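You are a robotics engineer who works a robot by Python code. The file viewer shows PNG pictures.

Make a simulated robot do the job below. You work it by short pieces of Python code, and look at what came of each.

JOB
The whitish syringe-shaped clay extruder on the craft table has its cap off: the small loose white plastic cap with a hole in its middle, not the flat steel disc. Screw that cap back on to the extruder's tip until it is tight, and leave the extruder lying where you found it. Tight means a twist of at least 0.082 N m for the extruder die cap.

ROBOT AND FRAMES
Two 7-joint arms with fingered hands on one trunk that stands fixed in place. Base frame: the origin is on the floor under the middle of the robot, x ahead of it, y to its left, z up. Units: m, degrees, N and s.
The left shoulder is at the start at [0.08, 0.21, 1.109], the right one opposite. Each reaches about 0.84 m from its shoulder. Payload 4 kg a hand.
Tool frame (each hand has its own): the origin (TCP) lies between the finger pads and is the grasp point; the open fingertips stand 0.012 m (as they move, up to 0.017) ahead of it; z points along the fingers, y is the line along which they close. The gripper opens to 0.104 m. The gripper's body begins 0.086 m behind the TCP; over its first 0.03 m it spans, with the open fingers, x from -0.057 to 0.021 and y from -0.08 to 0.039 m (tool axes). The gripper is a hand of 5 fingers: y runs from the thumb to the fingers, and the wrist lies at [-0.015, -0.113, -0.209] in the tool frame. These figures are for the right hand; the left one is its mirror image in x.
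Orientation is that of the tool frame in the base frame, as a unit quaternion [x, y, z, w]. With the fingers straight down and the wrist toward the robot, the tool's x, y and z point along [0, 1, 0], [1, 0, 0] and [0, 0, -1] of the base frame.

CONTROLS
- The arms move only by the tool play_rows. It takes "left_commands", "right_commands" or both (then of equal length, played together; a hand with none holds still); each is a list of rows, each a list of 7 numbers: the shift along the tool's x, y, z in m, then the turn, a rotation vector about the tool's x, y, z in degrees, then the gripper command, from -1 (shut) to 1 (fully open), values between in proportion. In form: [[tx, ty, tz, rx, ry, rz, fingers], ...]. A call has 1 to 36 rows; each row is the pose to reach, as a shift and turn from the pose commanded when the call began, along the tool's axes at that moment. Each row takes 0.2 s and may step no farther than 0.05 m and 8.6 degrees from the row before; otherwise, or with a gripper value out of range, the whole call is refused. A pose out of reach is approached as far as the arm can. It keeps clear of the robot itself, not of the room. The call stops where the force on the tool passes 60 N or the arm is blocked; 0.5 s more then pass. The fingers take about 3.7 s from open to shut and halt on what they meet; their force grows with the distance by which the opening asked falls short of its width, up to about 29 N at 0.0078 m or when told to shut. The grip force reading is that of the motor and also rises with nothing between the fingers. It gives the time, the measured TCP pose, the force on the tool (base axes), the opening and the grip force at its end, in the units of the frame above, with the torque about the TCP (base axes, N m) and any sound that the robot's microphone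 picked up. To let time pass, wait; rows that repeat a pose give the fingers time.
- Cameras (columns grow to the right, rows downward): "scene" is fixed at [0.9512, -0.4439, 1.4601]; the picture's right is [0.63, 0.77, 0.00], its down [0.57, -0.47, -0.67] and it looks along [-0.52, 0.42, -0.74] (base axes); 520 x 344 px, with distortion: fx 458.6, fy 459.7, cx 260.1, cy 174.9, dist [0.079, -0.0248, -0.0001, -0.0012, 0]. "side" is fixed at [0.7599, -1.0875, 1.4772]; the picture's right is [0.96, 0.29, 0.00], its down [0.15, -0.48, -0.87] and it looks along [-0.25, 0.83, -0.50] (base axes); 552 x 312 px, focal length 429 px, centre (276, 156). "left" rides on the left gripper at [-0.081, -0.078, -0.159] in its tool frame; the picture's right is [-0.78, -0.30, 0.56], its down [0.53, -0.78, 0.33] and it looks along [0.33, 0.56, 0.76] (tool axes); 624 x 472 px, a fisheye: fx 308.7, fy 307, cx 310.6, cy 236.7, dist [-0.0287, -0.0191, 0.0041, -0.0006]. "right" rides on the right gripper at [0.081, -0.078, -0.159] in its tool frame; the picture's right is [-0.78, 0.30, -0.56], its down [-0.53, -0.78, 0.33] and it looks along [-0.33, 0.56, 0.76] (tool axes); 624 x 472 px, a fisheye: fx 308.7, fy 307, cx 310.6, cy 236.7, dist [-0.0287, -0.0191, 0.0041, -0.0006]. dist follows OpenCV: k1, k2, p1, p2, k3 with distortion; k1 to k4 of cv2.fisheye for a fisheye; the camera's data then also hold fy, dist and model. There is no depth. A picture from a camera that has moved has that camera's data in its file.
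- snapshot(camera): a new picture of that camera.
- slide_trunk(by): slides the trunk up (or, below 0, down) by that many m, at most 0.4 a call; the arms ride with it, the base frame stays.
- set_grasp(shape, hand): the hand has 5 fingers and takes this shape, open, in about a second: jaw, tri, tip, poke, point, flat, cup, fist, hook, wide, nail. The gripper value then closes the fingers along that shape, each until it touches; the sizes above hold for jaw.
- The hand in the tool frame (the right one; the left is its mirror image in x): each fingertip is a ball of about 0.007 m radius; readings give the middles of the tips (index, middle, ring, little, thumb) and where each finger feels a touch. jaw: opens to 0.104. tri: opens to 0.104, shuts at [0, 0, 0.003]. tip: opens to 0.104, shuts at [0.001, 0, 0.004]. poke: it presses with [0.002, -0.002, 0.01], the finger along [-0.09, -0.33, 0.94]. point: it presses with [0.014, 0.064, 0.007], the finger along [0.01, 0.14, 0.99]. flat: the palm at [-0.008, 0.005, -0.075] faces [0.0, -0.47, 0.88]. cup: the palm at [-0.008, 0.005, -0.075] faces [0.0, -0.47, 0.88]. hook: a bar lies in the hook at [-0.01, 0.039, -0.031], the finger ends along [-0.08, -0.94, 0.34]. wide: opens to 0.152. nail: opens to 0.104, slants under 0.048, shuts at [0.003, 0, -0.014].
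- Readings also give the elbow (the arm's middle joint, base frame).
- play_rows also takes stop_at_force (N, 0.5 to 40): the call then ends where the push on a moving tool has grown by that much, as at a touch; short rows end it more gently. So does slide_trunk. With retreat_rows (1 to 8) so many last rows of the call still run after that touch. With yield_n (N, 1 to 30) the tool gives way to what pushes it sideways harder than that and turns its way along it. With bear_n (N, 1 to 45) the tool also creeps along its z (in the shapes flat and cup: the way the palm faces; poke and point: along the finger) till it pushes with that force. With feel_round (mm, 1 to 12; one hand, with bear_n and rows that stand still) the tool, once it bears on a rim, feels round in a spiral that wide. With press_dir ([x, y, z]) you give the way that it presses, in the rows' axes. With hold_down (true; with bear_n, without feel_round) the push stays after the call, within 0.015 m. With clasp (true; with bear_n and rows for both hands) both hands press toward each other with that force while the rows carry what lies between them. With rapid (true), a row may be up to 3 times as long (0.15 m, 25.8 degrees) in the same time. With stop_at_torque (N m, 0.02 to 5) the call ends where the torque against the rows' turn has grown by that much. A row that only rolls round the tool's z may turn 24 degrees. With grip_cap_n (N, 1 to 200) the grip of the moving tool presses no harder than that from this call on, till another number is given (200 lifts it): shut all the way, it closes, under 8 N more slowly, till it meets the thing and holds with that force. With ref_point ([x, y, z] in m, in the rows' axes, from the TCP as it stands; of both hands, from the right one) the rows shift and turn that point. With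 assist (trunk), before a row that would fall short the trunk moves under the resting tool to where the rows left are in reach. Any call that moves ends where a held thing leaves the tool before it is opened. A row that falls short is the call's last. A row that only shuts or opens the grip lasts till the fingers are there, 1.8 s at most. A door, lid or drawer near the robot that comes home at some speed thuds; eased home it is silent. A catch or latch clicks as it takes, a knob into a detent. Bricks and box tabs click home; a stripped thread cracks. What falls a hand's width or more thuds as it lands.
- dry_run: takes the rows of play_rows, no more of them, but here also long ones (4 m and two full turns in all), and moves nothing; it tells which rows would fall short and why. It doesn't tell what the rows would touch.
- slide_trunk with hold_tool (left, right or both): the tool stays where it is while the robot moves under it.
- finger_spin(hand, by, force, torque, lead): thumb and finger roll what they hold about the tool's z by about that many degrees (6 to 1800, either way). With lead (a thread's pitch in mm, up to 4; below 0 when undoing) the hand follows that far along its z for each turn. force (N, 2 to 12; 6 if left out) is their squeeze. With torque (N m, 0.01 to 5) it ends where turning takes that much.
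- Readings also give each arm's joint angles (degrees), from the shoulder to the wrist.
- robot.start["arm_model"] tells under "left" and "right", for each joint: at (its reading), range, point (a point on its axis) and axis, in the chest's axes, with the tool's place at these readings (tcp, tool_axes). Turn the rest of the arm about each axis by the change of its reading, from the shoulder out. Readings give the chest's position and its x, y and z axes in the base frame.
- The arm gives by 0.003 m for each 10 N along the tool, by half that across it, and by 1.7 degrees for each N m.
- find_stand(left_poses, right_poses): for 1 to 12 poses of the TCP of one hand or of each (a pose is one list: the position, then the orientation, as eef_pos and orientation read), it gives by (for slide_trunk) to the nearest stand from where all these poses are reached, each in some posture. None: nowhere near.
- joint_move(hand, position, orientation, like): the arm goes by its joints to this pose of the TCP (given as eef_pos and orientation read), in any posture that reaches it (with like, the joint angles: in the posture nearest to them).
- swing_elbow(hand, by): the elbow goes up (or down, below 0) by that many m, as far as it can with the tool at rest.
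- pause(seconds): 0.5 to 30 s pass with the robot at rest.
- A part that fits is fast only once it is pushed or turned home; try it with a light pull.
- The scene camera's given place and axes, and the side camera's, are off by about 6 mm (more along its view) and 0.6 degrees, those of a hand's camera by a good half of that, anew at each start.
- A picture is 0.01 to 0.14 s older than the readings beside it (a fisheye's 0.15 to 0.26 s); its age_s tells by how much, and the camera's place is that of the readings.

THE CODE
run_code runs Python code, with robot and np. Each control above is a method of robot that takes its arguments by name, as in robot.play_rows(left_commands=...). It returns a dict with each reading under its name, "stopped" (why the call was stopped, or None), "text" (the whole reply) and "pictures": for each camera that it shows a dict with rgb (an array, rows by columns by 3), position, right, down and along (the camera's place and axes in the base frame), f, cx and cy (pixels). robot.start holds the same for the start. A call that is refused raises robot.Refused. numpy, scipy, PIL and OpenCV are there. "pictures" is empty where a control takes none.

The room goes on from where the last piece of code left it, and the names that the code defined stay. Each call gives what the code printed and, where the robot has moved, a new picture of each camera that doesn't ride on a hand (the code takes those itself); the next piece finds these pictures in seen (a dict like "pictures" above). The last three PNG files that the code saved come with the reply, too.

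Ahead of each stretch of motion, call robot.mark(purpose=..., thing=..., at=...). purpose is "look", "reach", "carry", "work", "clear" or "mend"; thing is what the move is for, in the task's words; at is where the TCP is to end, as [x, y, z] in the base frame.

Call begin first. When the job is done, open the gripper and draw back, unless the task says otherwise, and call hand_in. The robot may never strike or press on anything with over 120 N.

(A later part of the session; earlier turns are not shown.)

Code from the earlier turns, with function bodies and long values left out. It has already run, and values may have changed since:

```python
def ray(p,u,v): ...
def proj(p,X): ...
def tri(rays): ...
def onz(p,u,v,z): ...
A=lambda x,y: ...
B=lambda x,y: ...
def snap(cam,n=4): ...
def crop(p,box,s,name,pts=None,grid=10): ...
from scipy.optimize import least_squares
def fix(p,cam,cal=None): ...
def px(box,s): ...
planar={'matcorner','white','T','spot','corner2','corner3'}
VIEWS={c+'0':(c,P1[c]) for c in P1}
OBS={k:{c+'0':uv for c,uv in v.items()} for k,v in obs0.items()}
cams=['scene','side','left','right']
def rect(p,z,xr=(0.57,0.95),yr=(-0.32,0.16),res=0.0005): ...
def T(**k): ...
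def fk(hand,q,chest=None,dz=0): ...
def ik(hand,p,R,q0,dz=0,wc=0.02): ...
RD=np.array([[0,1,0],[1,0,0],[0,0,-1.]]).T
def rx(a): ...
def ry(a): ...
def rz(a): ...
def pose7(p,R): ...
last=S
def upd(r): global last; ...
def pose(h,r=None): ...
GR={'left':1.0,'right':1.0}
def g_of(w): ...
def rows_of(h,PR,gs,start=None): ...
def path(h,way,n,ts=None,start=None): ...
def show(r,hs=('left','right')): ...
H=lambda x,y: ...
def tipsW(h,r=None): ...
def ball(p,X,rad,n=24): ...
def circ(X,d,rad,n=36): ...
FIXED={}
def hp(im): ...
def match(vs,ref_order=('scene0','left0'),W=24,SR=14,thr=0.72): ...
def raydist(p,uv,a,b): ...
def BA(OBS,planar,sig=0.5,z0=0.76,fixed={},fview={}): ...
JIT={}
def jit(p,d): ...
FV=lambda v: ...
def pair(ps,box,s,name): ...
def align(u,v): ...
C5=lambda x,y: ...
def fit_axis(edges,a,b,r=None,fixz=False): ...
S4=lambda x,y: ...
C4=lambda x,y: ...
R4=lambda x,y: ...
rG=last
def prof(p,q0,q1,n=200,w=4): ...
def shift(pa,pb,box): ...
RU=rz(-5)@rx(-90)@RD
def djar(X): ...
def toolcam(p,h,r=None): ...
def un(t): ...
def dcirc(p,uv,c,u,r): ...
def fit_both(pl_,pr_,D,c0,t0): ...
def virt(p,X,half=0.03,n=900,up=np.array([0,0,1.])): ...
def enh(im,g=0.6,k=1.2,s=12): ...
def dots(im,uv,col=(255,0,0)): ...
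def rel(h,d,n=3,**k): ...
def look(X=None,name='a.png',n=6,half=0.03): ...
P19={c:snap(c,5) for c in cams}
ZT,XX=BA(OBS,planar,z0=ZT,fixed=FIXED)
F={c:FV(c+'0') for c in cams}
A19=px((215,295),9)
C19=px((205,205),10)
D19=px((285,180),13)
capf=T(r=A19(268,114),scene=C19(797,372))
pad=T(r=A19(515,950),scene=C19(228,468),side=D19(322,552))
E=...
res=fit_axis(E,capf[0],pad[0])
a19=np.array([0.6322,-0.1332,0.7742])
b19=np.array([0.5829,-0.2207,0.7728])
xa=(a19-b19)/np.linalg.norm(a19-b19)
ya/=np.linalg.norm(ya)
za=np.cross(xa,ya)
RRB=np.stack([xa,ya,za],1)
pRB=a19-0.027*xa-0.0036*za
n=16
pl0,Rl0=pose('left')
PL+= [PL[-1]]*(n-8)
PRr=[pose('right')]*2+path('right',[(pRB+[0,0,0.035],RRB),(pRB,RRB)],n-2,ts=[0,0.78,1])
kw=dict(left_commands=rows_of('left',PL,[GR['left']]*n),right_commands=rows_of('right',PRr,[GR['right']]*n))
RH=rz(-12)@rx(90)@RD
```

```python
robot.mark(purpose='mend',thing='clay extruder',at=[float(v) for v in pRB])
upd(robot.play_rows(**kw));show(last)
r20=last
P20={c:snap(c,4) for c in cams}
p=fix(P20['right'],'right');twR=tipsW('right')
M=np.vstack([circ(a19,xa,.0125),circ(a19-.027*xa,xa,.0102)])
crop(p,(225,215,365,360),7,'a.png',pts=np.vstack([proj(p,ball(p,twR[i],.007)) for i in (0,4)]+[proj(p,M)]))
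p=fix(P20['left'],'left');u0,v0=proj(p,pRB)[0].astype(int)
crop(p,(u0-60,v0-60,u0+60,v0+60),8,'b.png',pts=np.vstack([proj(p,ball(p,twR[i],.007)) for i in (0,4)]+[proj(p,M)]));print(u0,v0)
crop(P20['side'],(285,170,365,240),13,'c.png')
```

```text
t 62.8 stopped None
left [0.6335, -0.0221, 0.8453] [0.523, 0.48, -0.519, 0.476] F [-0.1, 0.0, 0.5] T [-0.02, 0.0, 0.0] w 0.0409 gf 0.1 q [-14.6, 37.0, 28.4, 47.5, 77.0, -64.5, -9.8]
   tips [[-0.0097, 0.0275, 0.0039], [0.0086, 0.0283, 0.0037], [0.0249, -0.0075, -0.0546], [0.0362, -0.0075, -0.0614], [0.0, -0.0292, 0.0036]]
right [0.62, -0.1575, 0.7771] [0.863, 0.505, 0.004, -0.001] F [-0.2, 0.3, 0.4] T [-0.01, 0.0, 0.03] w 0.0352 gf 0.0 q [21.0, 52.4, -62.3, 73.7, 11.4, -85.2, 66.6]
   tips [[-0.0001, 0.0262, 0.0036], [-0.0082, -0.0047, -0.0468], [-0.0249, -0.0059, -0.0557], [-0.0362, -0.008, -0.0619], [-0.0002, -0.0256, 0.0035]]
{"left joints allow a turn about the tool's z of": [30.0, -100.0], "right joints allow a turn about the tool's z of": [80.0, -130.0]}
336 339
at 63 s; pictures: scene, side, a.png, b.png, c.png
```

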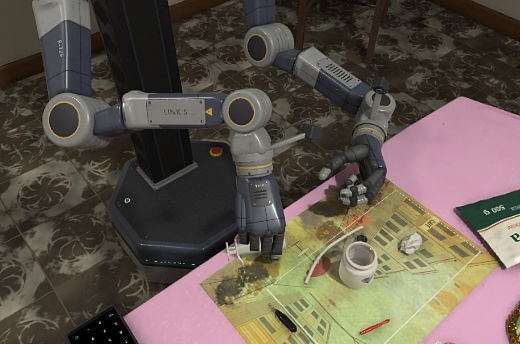

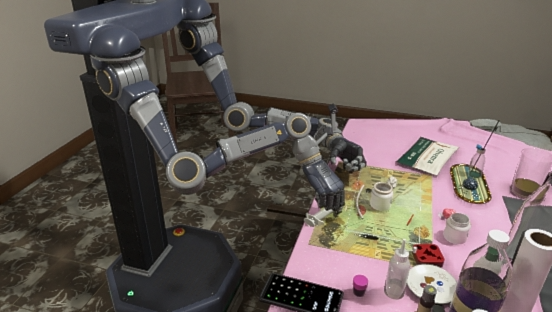

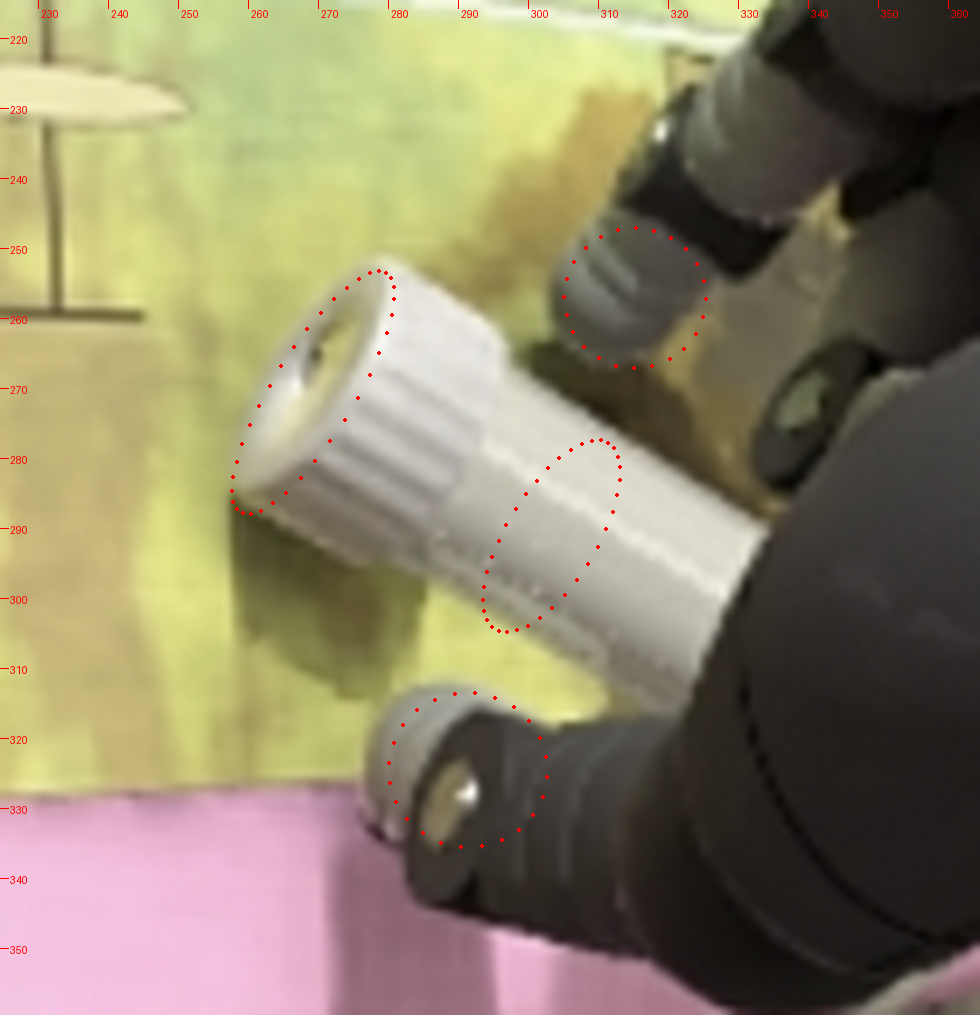

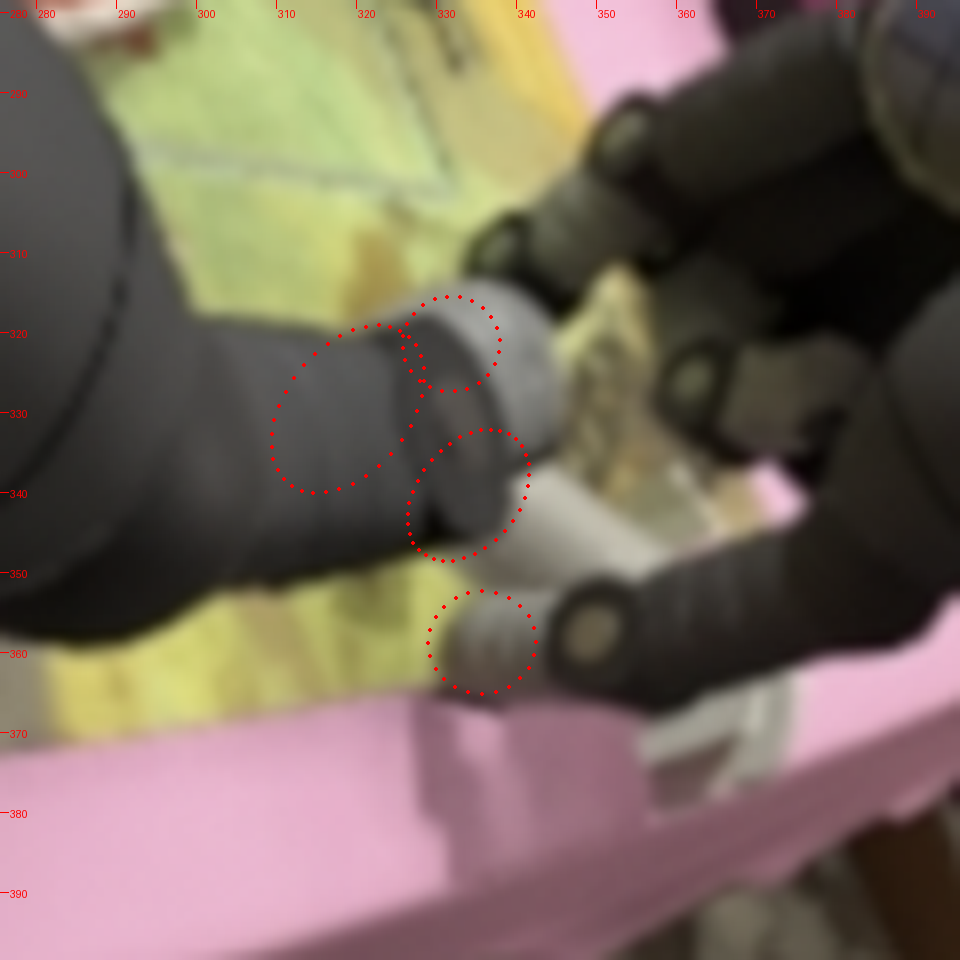

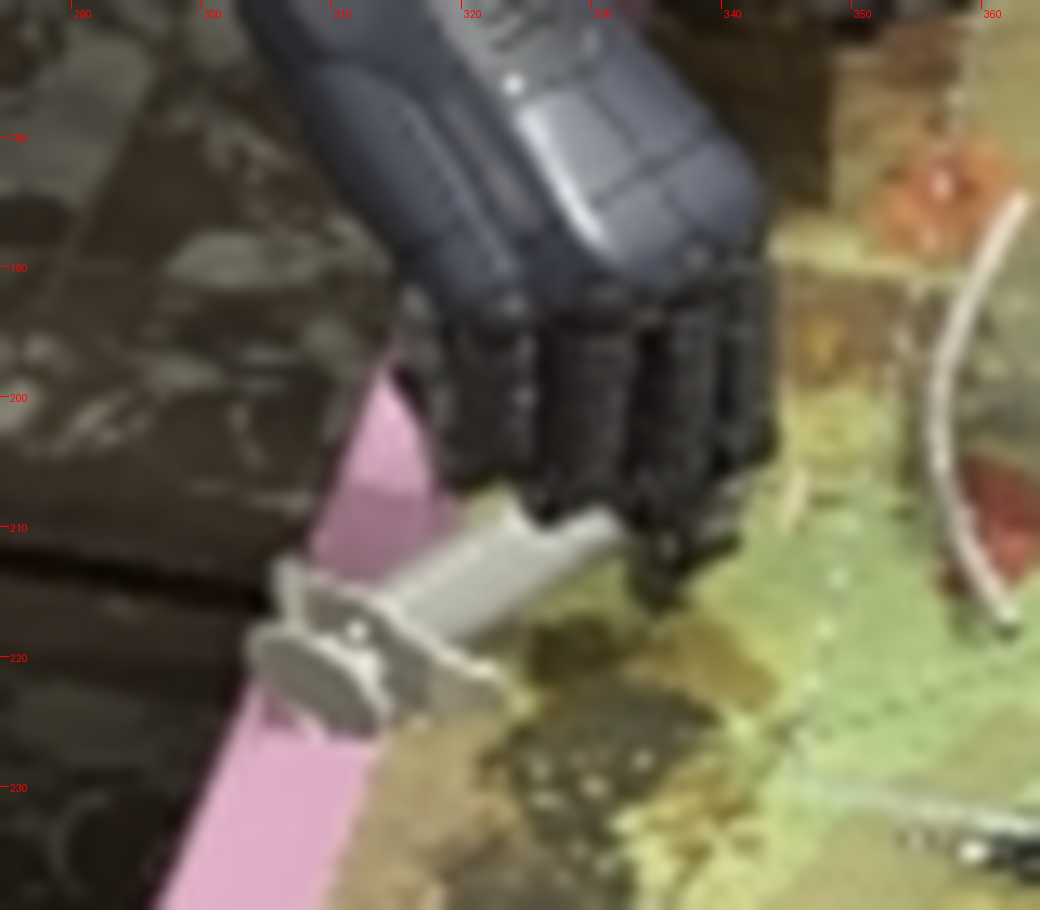

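```python
GR['right']=-1
upd(robot.play_rows(right_commands=[[0,0,0,0,0,0,-1]]*4,grip_cap_n=10));show(last,['right'])
tc=last.get('right_touch')
Ra=snap('right',3)
if tc and tc[0] and tc[4] and abs(tc[0][2]-last['right_fingertips'][0][2])<0.0025 and abs(tc[4][2]-last['right_fingertips'][4][2])<0.0025:
    p0,R0=pose('right')
    PRr=[(p0+[0,0,z],R0) for z in (0.002,0.005,0.009,0.012)]
    upd(robot.play_rows(right_commands=rows_of('right',PRr,[-1]*4)));show(last,['right'])
P21={c:snap(c,3) for c in cams};r21=last
pair([Ra,P21['right']],(235,215,365,360),6,'a.png')
pair([P20['side'],P21['side']],(295,185,350,235),14,'b.png')
```

```text
t 64.9 stopped None
right [0.62, -0.1574, 0.7771] [0.863, 0.505, 0.004, -0.001] F [0.3, 0.3, -0.8] T [-0.01, 0.0, -0.01] w 0.0146 gf 10.0 q [21.0, 52.4, -62.3, 73.7, 11.4, -85.2, 66.6]
   tips [[-0.0002, 0.0134, 0.004], [-0.0088, -0.0032, -0.0565], [-0.0252, -0.0065, -0.0638], [-0.0359, -0.0066, -0.0685], [-0.0009, -0.0171, 0.0039]]
{'left_mean force': [-0.06, -0.04, 0.01], 'right_mean force': [-0.03, 0.04, 0.1], 'right_touch': [[-0.0003, 0.0083, 0.0032], None, None, None, [0.0003, -0.0122, 0.0043]], "right joints allow a turn about the tool's z of": [80.0, -130.0]}
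t 66.7 stopped None
right [0.6189, -0.1564, 0.7879] [0.863, 0.505, 0.004, -0.001] F [0.5, -0.4, 0.2] T [0.0, 0.01, 0.03] w 0.0148 gf 9.5 q [20.9, 53.3, -61.5, 74.7, 11.9, -86.9, 66.1]
   tips [[-0.0006, 0.0152, 0.004], [-0.0077, -0.0018, -0.0594], [-0.0243, -0.0053, -0.0647], [-0.0368, -0.0059, -0.0697], [0.0007, -0.017, 0.0025]]
{'right_touch': [[0.0, 0.0092, 0.0036], None, None, None, [0.0009, -0.0124, 0.0039]], "right joints allow a turn about the tool's z of": [80.0, -130.0]}
at 67 s; pictures: scene, side, a.png, b.png
```

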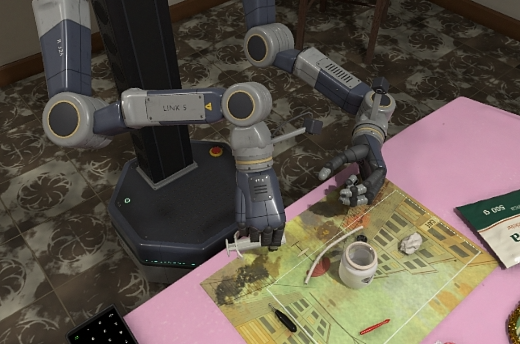

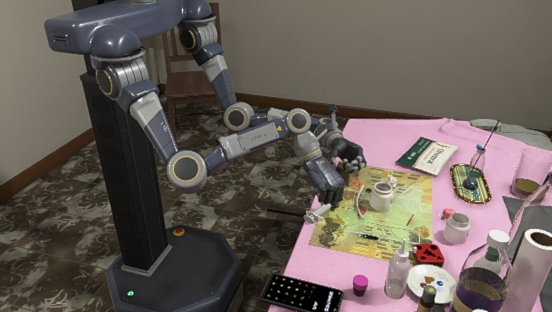

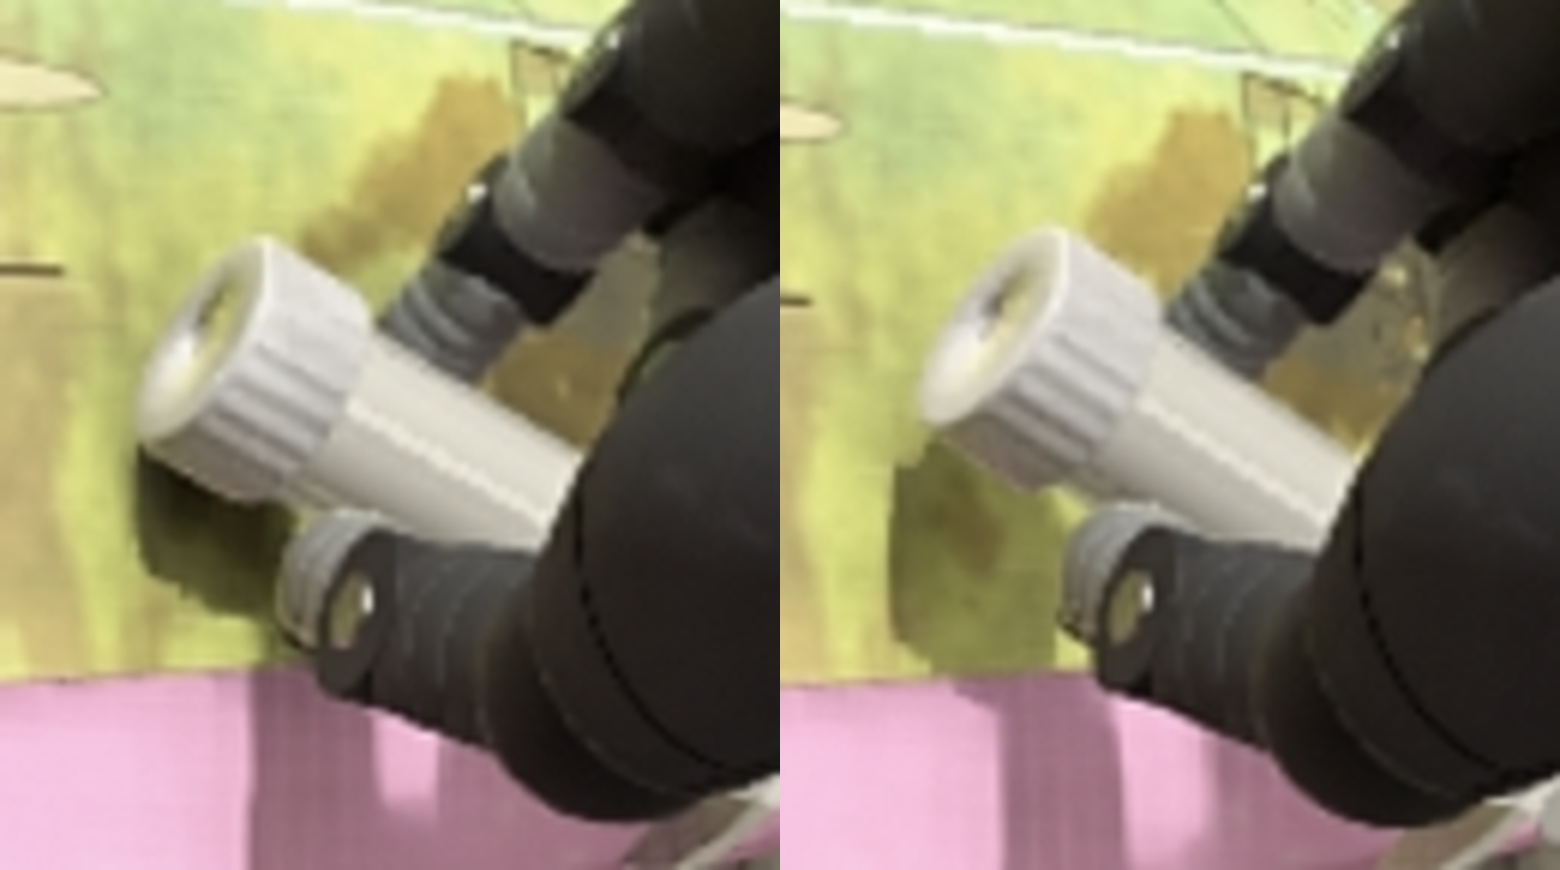

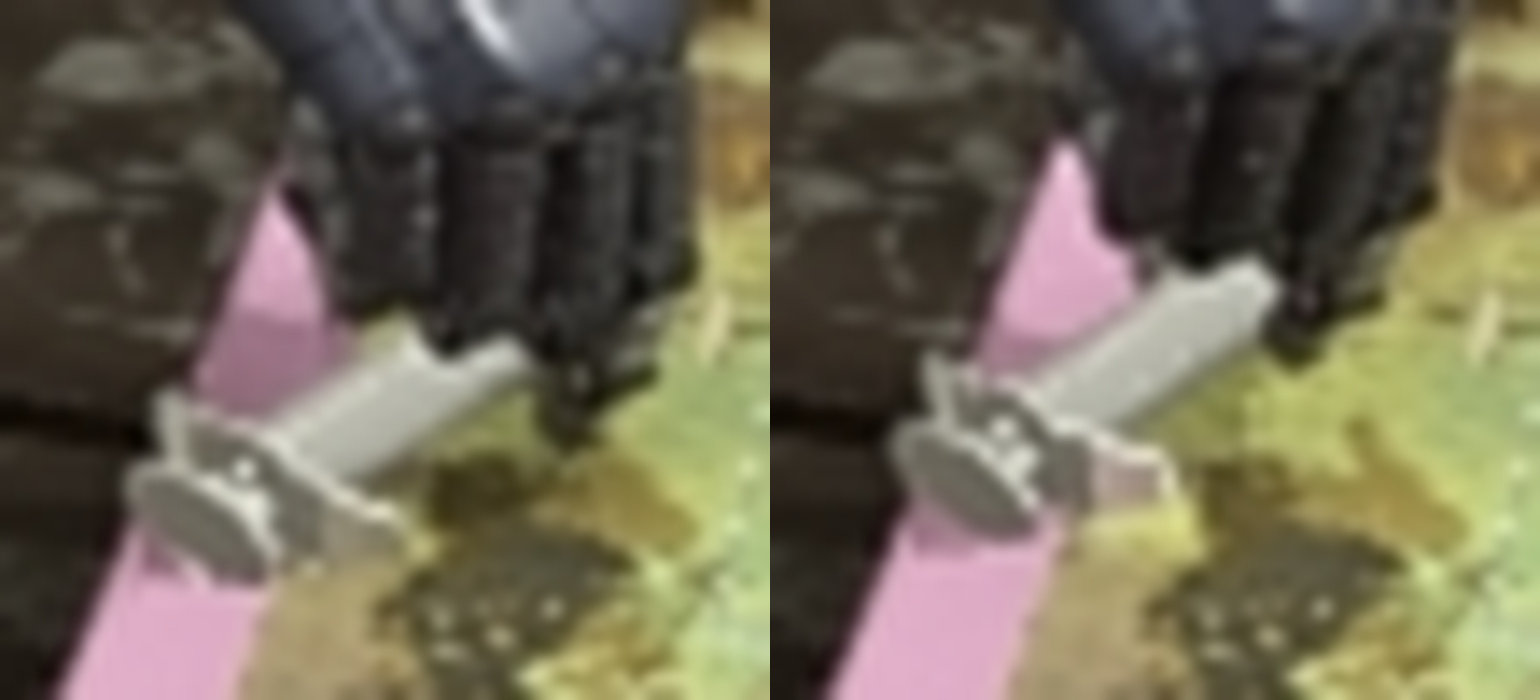

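```python
p0,R0=pose('right')
RH=rz(-12)@rx(88)@RD
pH=np.array([0.632,-0.115,0.868])
n=24
PRr=path('right',[(p0+[0.012,0.014,0.038],rz(-20)@rx(26)@RD),(pH,RH)],n,ts=[0,0.32,1])
pl0,Rl0=pose('left')
PL=[(pl0,Rl0)]*(n-8)+path('left',[(np.array([0.635,-0.07,0.841]),RU)],8)
kw=dict(left_commands=rows_of('left',PL,[GR['left']]*n),right_commands=rows_of('right',PRr,[-1]*n))
tx=robot.dry_run(**kw)['text'];print(tx[:40],min((p+R@[-0.074,0,0.016])[2] for p,R in PRr))
if tx.startswith('every row'):
    robot.mark(purpose='mend',thing='clay extruder',at=[float(v) for v in pH])
    upd(robot.play_rows(**kw));show(last)
    r22=last
    P22={c:snap(c,4) for c in cams}
    XC=np.array([0.632,-0.111,0.845])
    K22=look(half=0.065)
    crop(P22['scene'],(255,165,335,250),11,'b.png')
```

```text
every row is in reach
left fingertips at 0.771479990061256
t 71.7 stopped None
left [0.6325, -0.0696, 0.8415] [-0.52, -0.479, 0.522, -0.477] F [-0.2, -0.2, -0.5] T [-0.03, -0.04, 0.01] w 0.0409 gf 0.0 q [-19.8, 38.3, 28.6, 44.8, 78.5, -58.8, -11.6]
   tips [[-0.0097, 0.0275, 0.0039], [0.0086, 0.0283, 0.0037], [0.0249, -0.0075, -0.0546], [0.0362, -0.0075, -0.0614], [0.0, -0.0292, 0.0036]]
right [0.6329, -0.1175, 0.8701] [0.559, 0.451, 0.542, -0.436] F [0.3, 0.4, -0.4] T [0.0, -0.02, 0.01] w 0.0157 gf 10.1 q [35.0, 27.7, -35.7, 68.4, 102.2, -43.0, 2.4]
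   tips [[0.0023, 0.0128, 0.0042], [-0.0077, -0.0018, -0.0594], [-0.0243, -0.0053, -0.0647], [-0.0368, -0.0059, -0.0697], [0.0007, -0.017, 0.0025]]
{'right_touch': [[0.0025, 0.0087, 0.0032], None, None, None, [0.0018, -0.0122, 0.0035]], "left joints allow a turn about the tool's z of": [30.0, -100.0], "right joints allow a turn about the tool's z of": [130.0, -60.0]}
at 72 s; pictures: scene, side, a.png, b.png
```

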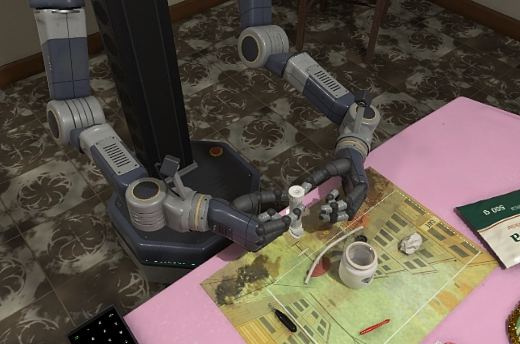

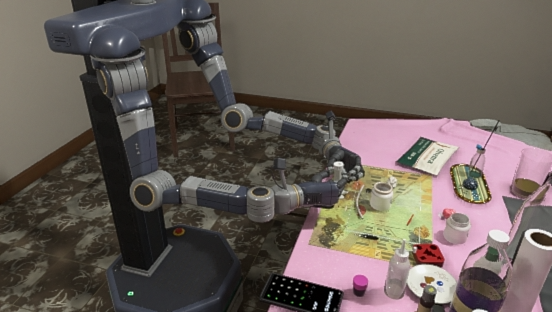

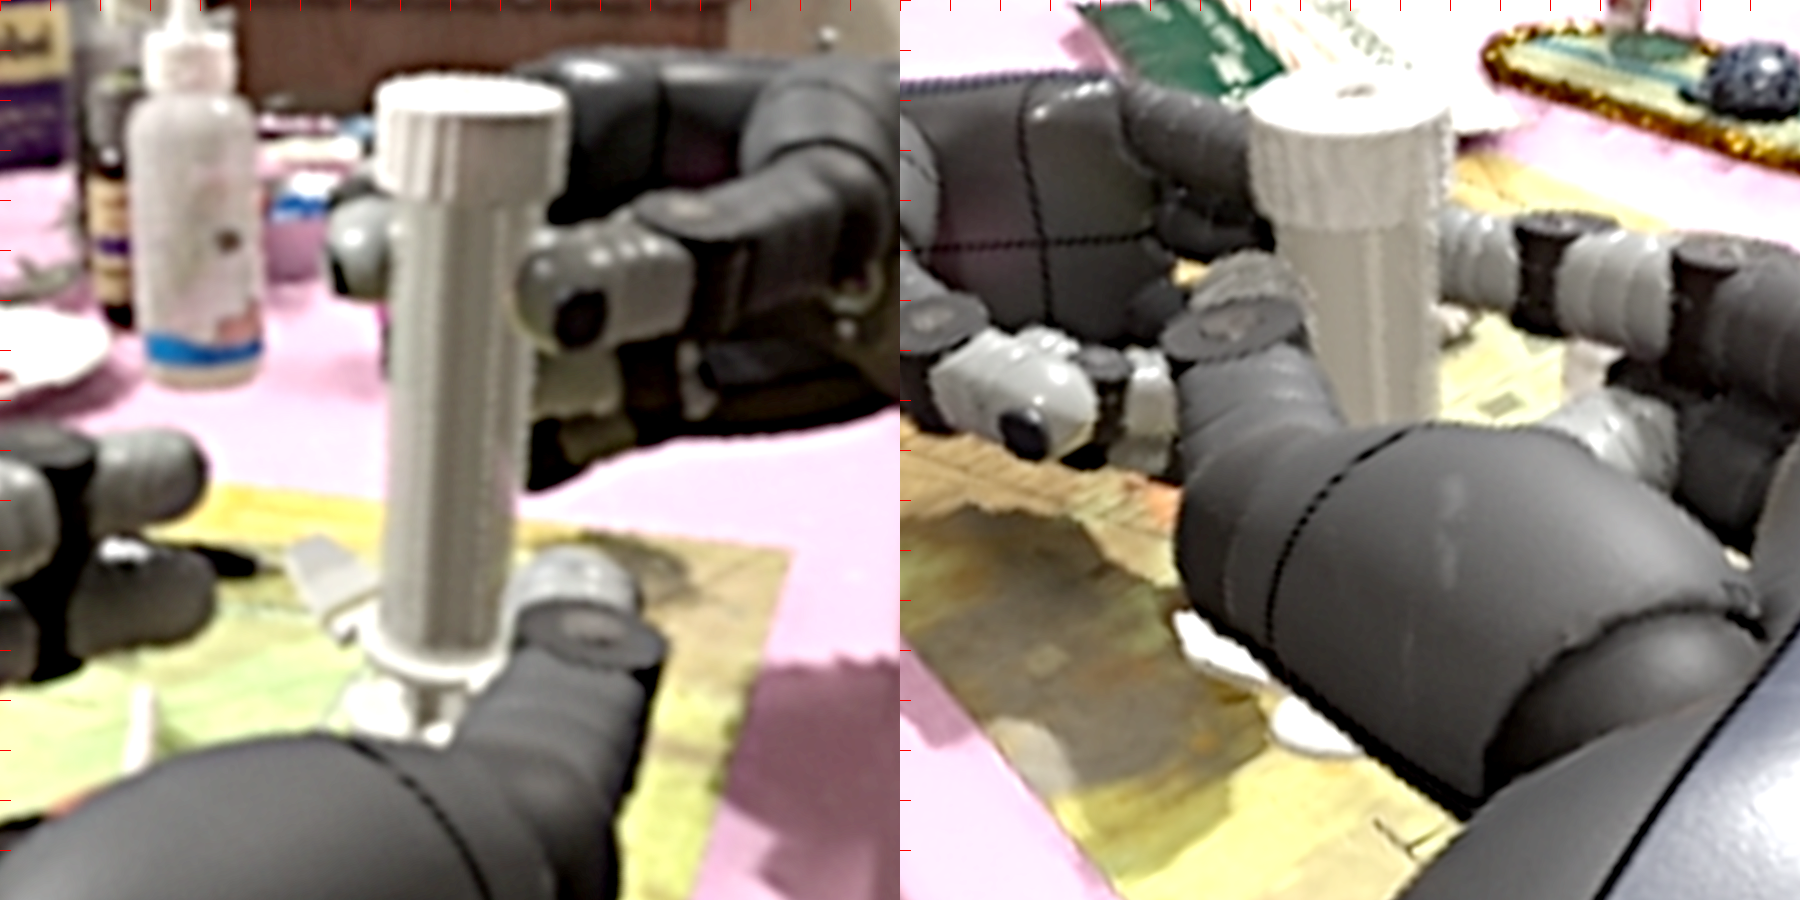

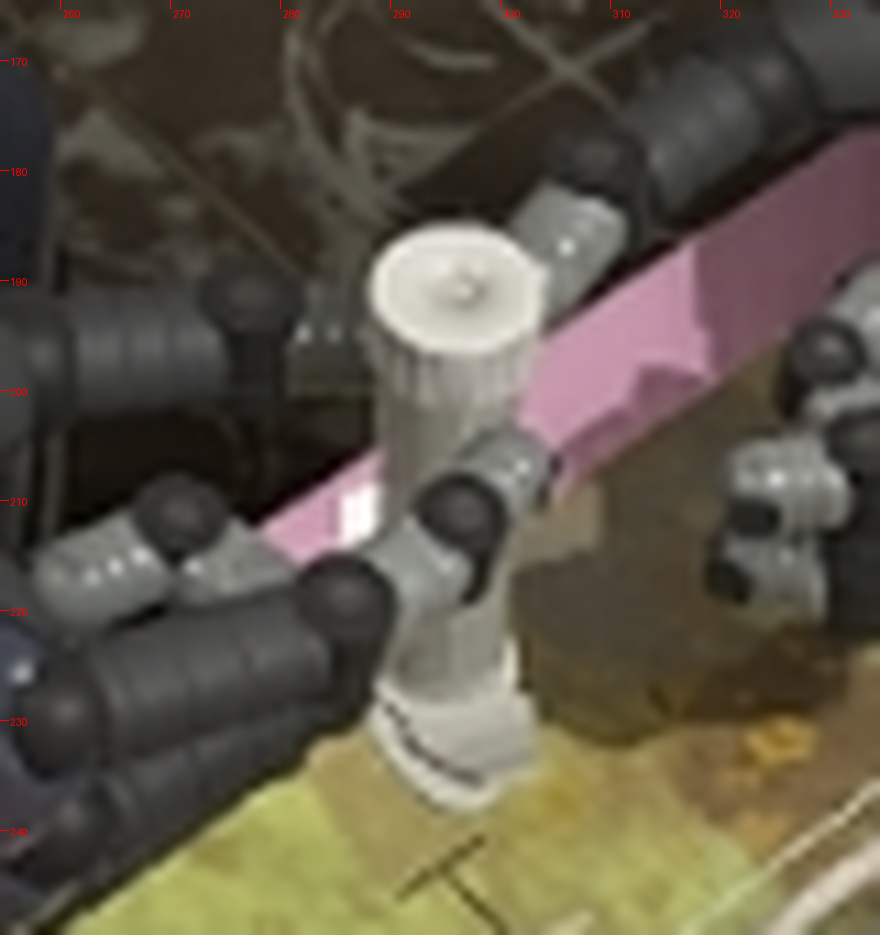

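```python
vl,vr=K22['vl'],K22['vr'];sc22=fix(P22['scene'],'scene');C22=px((255,165),11)
def back(K,cam,uv):
    vp=K['v'+cam[0]];o,d=ray(vp,*uv);return tuple(proj(fix(K[cam[0]],cam),o+0.2*d)[0])
VIEWS['left22']=('left',K22['l']);VIEWS['right22']=('right',K22['r']);VIEWS['scene22']=('scene',P22['scene'])
Lb=lambda x,y:back(K22,'left',(x,y));Rb=lambda x,y:back(K22,'right',(x-900,y))
pts=dict(
 edgesL=[Lb(*q) for q in [(392,330),(386,450),(381,560),(378,620),(533,400),(524,480),(515,550),(543,215)]],
 edgesR=[Rb(*q) for q in [(1277,235),(1440,250),(1439,340),(1439,410)]],
 flL=Lb(437,648),wingL=Lb(306,540),wingR=Rb(1180,632),topL=Lb(473,95),topR=Rb(1350,99))
twL=tipsW('left');twR=tipsW('right')
OBS['top22']={'left22':Lb(473,95),'right22':Rb(1350,99),'scene22':C22(458,287)}
OBS['lt22']={'left22':Lb(577,610),'right22':Rb(1052,405),'scene22':C22(555,258)};FIXED['lt22']=twL[4]
OBS['li22']={'left22':Lb(163,476),'scene22':C22(765,478)};FIXED['li22']=twL[0]
OBS['rt22']={'left22':Lb(567,292),'right22':Rb(1255,300)};FIXED['rt22']=twR[4]
OBS['matcorner']['left22']=Lb(792,548)
ZT,XX=BA(OBS,planar,z0=ZT,fixed=FIXED)
F['l']=FV('left22');F['r']=FV('right22');F['scene']=FV('scene22')
top=XX['top22'];print(top,XX['lt22']-twL[4],XX['li22']-twL[0],XX['rt22']-twR[4])
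E=[(F['l'],q,1,.0004) for q in pts['edgesL']]+[(F['r'],q,1,.0004) for q in pts['edgesR']]+[(F['scene'],C22(*q),1,.0006) for q in [(380,420),(384,670),(513,570),(505,660)]]+[(F['l'],pts['topL'],0,.0004),(F['r'],pts['topR'],0,.0004),(F['scene'],C22(458,287),0,.0005),(F['l'],pts['flL'],0,.0006)]
res=fit_axis(E,top,top-[0,0,.082]);print(res)
a22,b22=res[:2];u22=(a22-b22)/np.linalg.norm(a22-b22);print('tilt',np.degrees(u22[:2]))
o,d=ray(F['l'],*pts['flL']);print('flange',tri([(o,d),(a22,u22)]))
for zz in (0.822,0.824,0.826): print(zz,onz(F['l'],*pts['wingL'],zz),onz(F['scene'],*C22(515,752),zz),onz(F['r'],*pts['wingR'],zz))
```

```text
scene [-3.9595 10.003  -2.3447] [-0.2247  0.0307  0.2256]
side [ 2.5102 -0.4442  2.4409] [-0.0558 -0.2839 -0.1899]
left [-2.2971  3.093  -4.0414] [-0.3166 -0.1975 -0.0312]
right [ 0.6949  2.941  -5.1345] [-0.1514 -0.0009  0.0809]
 jit left0 [ 0.97 -0.72 -1.56] [-0.02 -0.01  0.05]
 jit right0 [-0.52 -1.82 -0.05] [-0.01  0.01 -0.04]
 jit left1 [-0.23 -1.29 -0.58] [-0.06  0.03 -0.01]
 jit left2 [ 1.13 -1.28  1.19] [ 0.04 -0.04 -0.  ]
 jit left5 [-1.16  1.52 -0.5 ] [ 0.04  0.02 -0.02]
 jit right5 [-0.   -0.06  0.22] [-0.01 -0.01  0.04]
 jit left6 [0.03 0.69 1.2 ] [ 0.01 -0.01 -0.02]
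 jit left12 [ 0.68  0.47 -0.01] [0.04 0.01 0.04]
 jit right12 [0.26 1.25 0.1 ] [0.01 0.01 0.02]
 jit right19 [-0.88 -0.19 -0.02] [-0.01 -0.   -0.03]
 jit left22 [0.62 1.32 0.73] [-0.01  0.03 -0.06]
 jit right22 [-1.2   0.15 -0.54] [0.03 0.02 0.01]
z 0.76220545687004 0.0006161483514684071 rms 0.5708247256124057
[ 0.63   -0.1118  0.8963] [0.0011 0.0014 0.0009] [0.0008 0.0011 0.0001] [-0.0007  0.0023  0.0005]
(array([ 0.6296, -0.1122,  0.8963]), array([ 0.6347, -0.1133,  0.8143]), np.float64(0.010219096251651082), array([-0.3, -0.1, -0.1,  0. ,  1.3,  0.3, -1. , -0.3,  1.2,  1.2, -0. ,
       -0.7,  1.1, -1.3, -0.6, -1.5,  1.5,  0.1,  0.1,  1.6, -0. ,  0. ,
        0.5,  0.2,  0. ]), array([0.223 , 0.3521, 0.2879, 0.5325, 0.1112]))
tilt [-3.5427  0.8252]
flange (array([ 0.6353, -0.1132,  0.8122]), [np.float64(0.00048414186384459156), np.float64(0.00048414186384467466)])
0.822 [ 0.6622 -0.1253  0.822 ] [ 0.6599 -0.1227  0.822 ] [ 0.6025 -0.1069  0.822 ]
0.824 [ 0.6603 -0.1209  0.824 ] [ 0.6608 -0.1237  0.824 ] [ 0.6012 -0.1092  0.824 ]
0.826 [ 0.6584 -0.1164  0.826 ] [ 0.6618 -0.1248  0.826 ] [ 0.5999 -0.1114  0.826 ]
at 72 s; pictures: none, as the robot has not moved
```

```python
xl=-u22;yl=rz(-9)@np.array([1.,0,0]);yl-=xl*(xl@yl);yl/=np.linalg.norm(yl);zl=np.cross(xl,yl)
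RLH=np.stack([xl,yl,zl],1)
ax=a22+u22*(0.8445-a22[2])/u22[2]
pLH=ax-0.0037*zl-JIT['left22'][:3];print(ax,pLH)
robot.mark(purpose='mend',thing='clay extruder',at=[float(v) for v in pLH])
n=8
GR['left']=g_of(0.036)
upd(robot.play_rows(left_commands=rows_of('left',path('left',[(pLH,RLH)],n),[g_of(0.042)]*5+[GR['left']]*3)));show(last)
K23=look(half=0.065);r23=last
P23={c:snap(c,4) for c in ['scene','side']}
crop(P23['scene'],(265,175,335,245),13,'b.png')
```

```text
[ 0.6328 -0.1129  0.8445] [ 0.6328 -0.1106  0.8438]
t 73.6 stopped None
left [0.6347, -0.1099, 0.8431] [0.553, 0.442, -0.522, 0.476] F [0.5, -1.0, -0.1] T [0.01, -0.02, 0.02] w 0.036 gf 0.2 q [-20.8, 44.1, 28.9, 33.9, 81.4, -59.5, -21.9]
   tips [[-0.0084, 0.0245, 0.0038], [0.0088, 0.0254, 0.0037], [0.0249, -0.0075, -0.0546], [0.0362, -0.0075, -0.0614], [0.0, -0.0257, 0.0031]]
right [0.6329, -0.1176, 0.8703] [0.559, 0.451, 0.542, -0.436] F [0.2, -0.3, 0.1] T [-0.01, -0.03, -0.03] w 0.0158 gf 10.1 q [35.0, 27.7, -35.7, 68.5, 102.1, -43.0, 2.5]
   tips [[0.0023, 0.0128, 0.0042], [-0.0077, -0.0018, -0.0594], [-0.0243, -0.0053, -0.0647], [-0.0368, -0.0059, -0.0697], [0.0019, -0.0166, 0.0037]]
{'right_touch': [[0.0031, 0.0096, 0.0032], None, None, None, [0.0029, -0.0118, 0.0039]], "left joints allow a turn about the tool's z of": [20.0, -90.0]}
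at 74 s; pictures: scene, side, a.png, b.png
```

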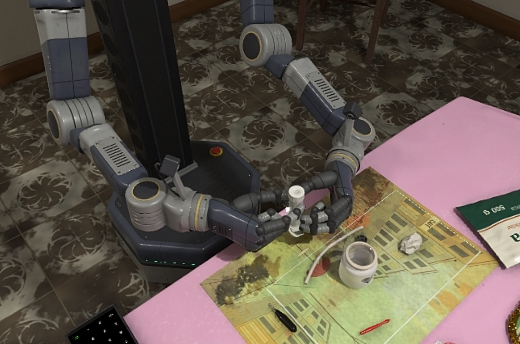

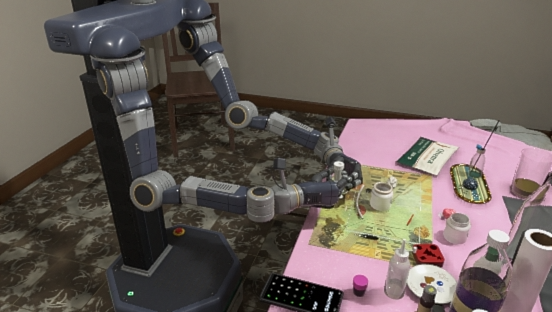

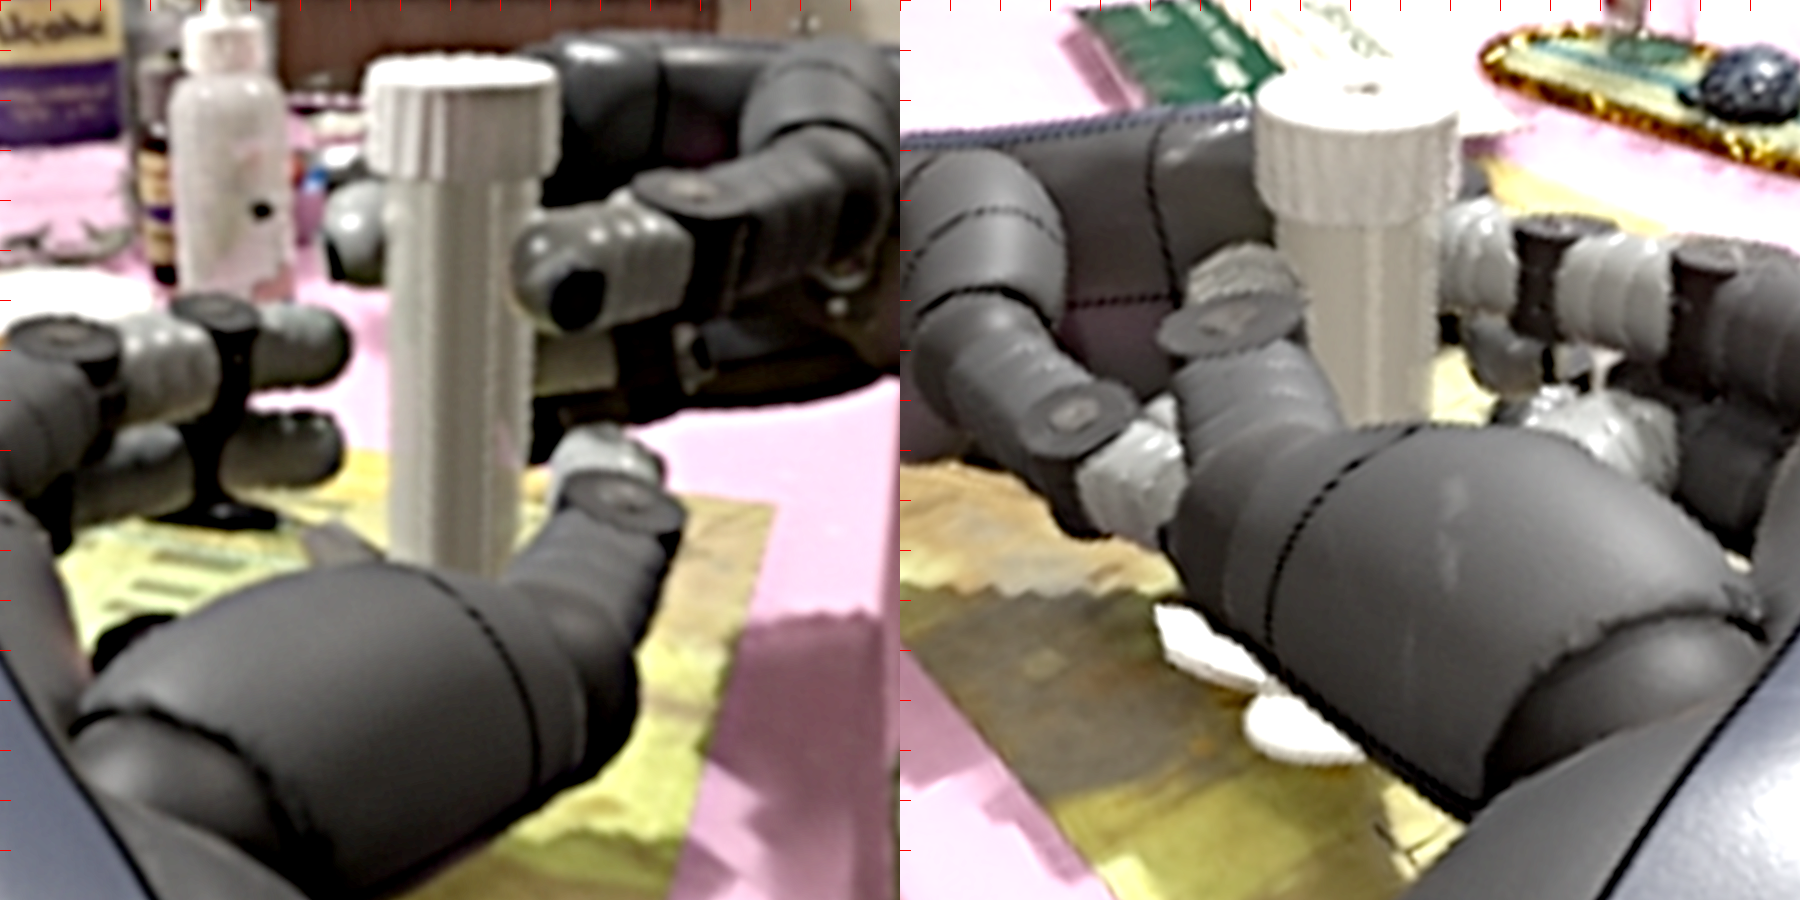

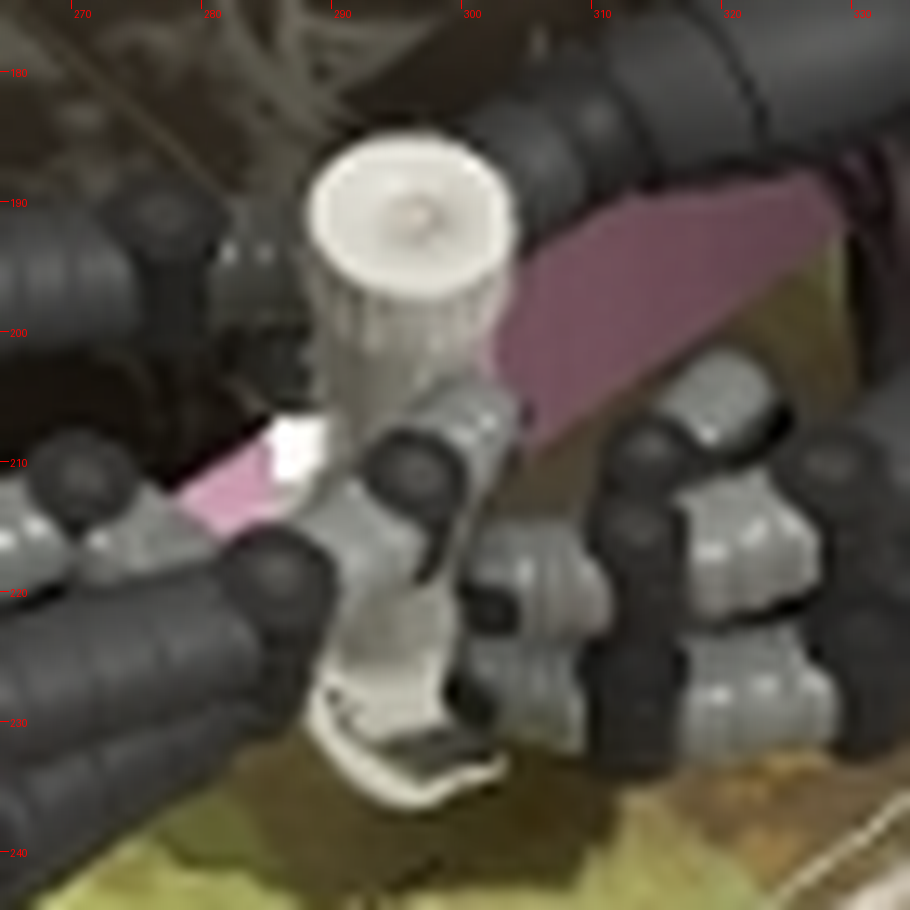

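```python
def fit_hand(K,sc,obs,verbose=True):
    # axis of the extruder + small shifts of both hands, tied by things that several cameras see
    pl_=fix(K['l'],'left');pr_=fix(K['r'],'right');rd=K['rd']
    def cv(k,uv): return back(K,'left',uv) if k=='l' else back(K,'right',(uv[0]-900,uv[1])) if k=='r' else uv
    O=[(k,kind,cv(k,uv)) for (k,kind),pts in obs.items() for uv in pts]
    tl=tipsW('left',rd);tr=tipsW('right',rd)
    X0=tri([ray({'l':pl_,'r':pr_,'s':sc}[k],*uv) for k,kind,uv in O if kind=='top'])[0]
    def f(x):
        top=x[:3];u=un(x[3:5]);dl=x[5:8];dr=x[8:11];e=x[11:].reshape(-1,3)
        cam={'l':dict(pl_,position=pl_['position']+dl),'r':dict(pr_,position=pr_['position']+dr),'s':sc}
        P={'top':top,'lt':tl[4]+dl+e[0],'li':tl[0]+dl+e[1],'rt':tr[4]+dr+e[2],'ri':tr[0]+dr+e[3]};r=[]
        for k,kind,uv in O:
            s=.0007 if k=='s' else .0004
            if kind=='edge': r.append((abs(raydist(cam[k],uv,top,top+u))-.01022)/s)
            else:
                o,d=ray(cam[k],*uv);r+=list(np.cross(P[kind]-o,d)/(s*(1 if kind=='top' else 2)))
        return np.concatenate([r,x[5:11]/.0015,x[11:]/.0008])
    o=least_squares(f,[*X0,*np.zeros(20)],x_scale=.001);x=o.x
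    print('top',x[:3],'tilt',np.degrees(x[3:5]).round(1),'dl',x[5:8],'dr',x[8:11],'rms',np.sqrt(np.mean(o.fun**2)).round(2))
    p,R=pose('left',rd);t=R.T@(x[:3]-p-x[5:8]);u=R.T@un(x[3:5]);c=t-u*t[0]/u[0]
    print('in left tool: axis at',(c*1000).round(1),'top',(t*1000).round(1),'dir',u)
    return x,c,u,t
C23=px((265,175),13);sc23=fix(P23['scene'],'scene')
obs={('l','edge'):[(388,200),(390,400),(390,500),(538,190),(532,400),(523,500)],('r','edge'):[(1279,232),(1440,250),(1436,340),(1431,410)],('s','edge'):[C23(320,380),C23(322,640),C23(466,520),C23(452,630)],
 ('l','top'):[(462,73)],('r','top'):[(1357,96)],('s','top'):[C23(411,213)],
 ('l','rt'):[(564,273)],('r','rt'):[(1250,292)],('l','lt'):[(607,480)],('l','li'):[(307,345)],('l','ri'):[(368,232)],('s','li'):[C23(512,570)],('s','ri'):[C23(470,420)]}
x23,c23,u23,t23=fit_hand(K23,sc23,obs)
```

```text
top [ 0.6313 -0.1138  0.8976] tilt [-0.7 -0.4] dl [ 0.0002  0.0007 -0.    ] dr [-0.0003 -0.0005 -0.0001] rms 0.82
in left tool: axis at [ 0.  -2.2  4.7] top [-54.6   0.8   5. ] dir [-0.9985  0.0544  0.0068]
at 74 s; pictures: none, as the robot has not moved
```

```python
row=[-0.0005,-0.0018,0.0007,0,0,-2.5]
upd(robot.play_rows(left_commands=[row+[GR['left']]]+[row+[-1]]*5,grip_cap_n=10));GR['left']=-1;show(last)
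def touches(h,n=12):
    T_=[];Fs=[]
    for _ in range(n):
        r=robot.snapshot(camera='side');t=r.get(h+'_touch')
        if t: T_.append([q if q else [np.nan]*3 for q in t])
    return np.nanmean(np.array(T_,float)[:,[0,1,4]],0),np.nanstd(np.array(T_,float)[:,[0,1,4]],0)
print(robot.snapshot(camera='side').keys())
K24=look(half=0.065)
```

```text
t 76.2 stopped None
left [0.6324, -0.111, 0.8446] [0.543, 0.451, -0.533, 0.467] F [-1.1, -0.9, -0.2] T [0.0, -0.02, 0.01] w 0.0148 gf 9.7 q [-21.4, 43.2, 28.3, 36.2, 80.3, -58.8, -17.7]
   tips [[-0.0083, 0.0149, 0.0038], [0.0091, 0.013, 0.0041], [0.0251, -0.0057, -0.0643], [0.036, -0.0063, -0.0699], [0.0001, -0.0173, 0.0028]]
right [0.6329, -0.1176, 0.8702] [0.56, 0.45, 0.541, -0.436] F [-0.6, -0.3, 0.5] T [-0.01, -0.02, -0.02] w 0.0162 gf 10.3 q [35.0, 27.7, -35.7, 68.5, 102.0, -42.9, 2.5]
   tips [[0.0023, 0.0128, 0.0042], [-0.0077, -0.0018, -0.0594], [-0.0243, -0.0053, -0.0647], [-0.0368, -0.0059, -0.0697], [0.0019, -0.0166, 0.0037]]
{'left_mean force': [-0.08, -0.2, 0.11], 'left_touch': [[-0.0091, 0.0099, 0.0039], [0.0077, 0.0091, 0.0032], None, None, [-0.0005, -0.012, 0.0038]], 'right_mean force': [0.11, -0.03, -0.65], 'right_touch': [[0.0022, 0.0093, 0.0028], None, None, None, [0.0026, -0.012, 0.0037]], "left joints allow a turn about the tool's z of": [20.0, -90.0]}
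dict_keys(['stopped', 'text', 'taken', 'pictures'])
at 76 s; pictures: scene, side, a.png
```

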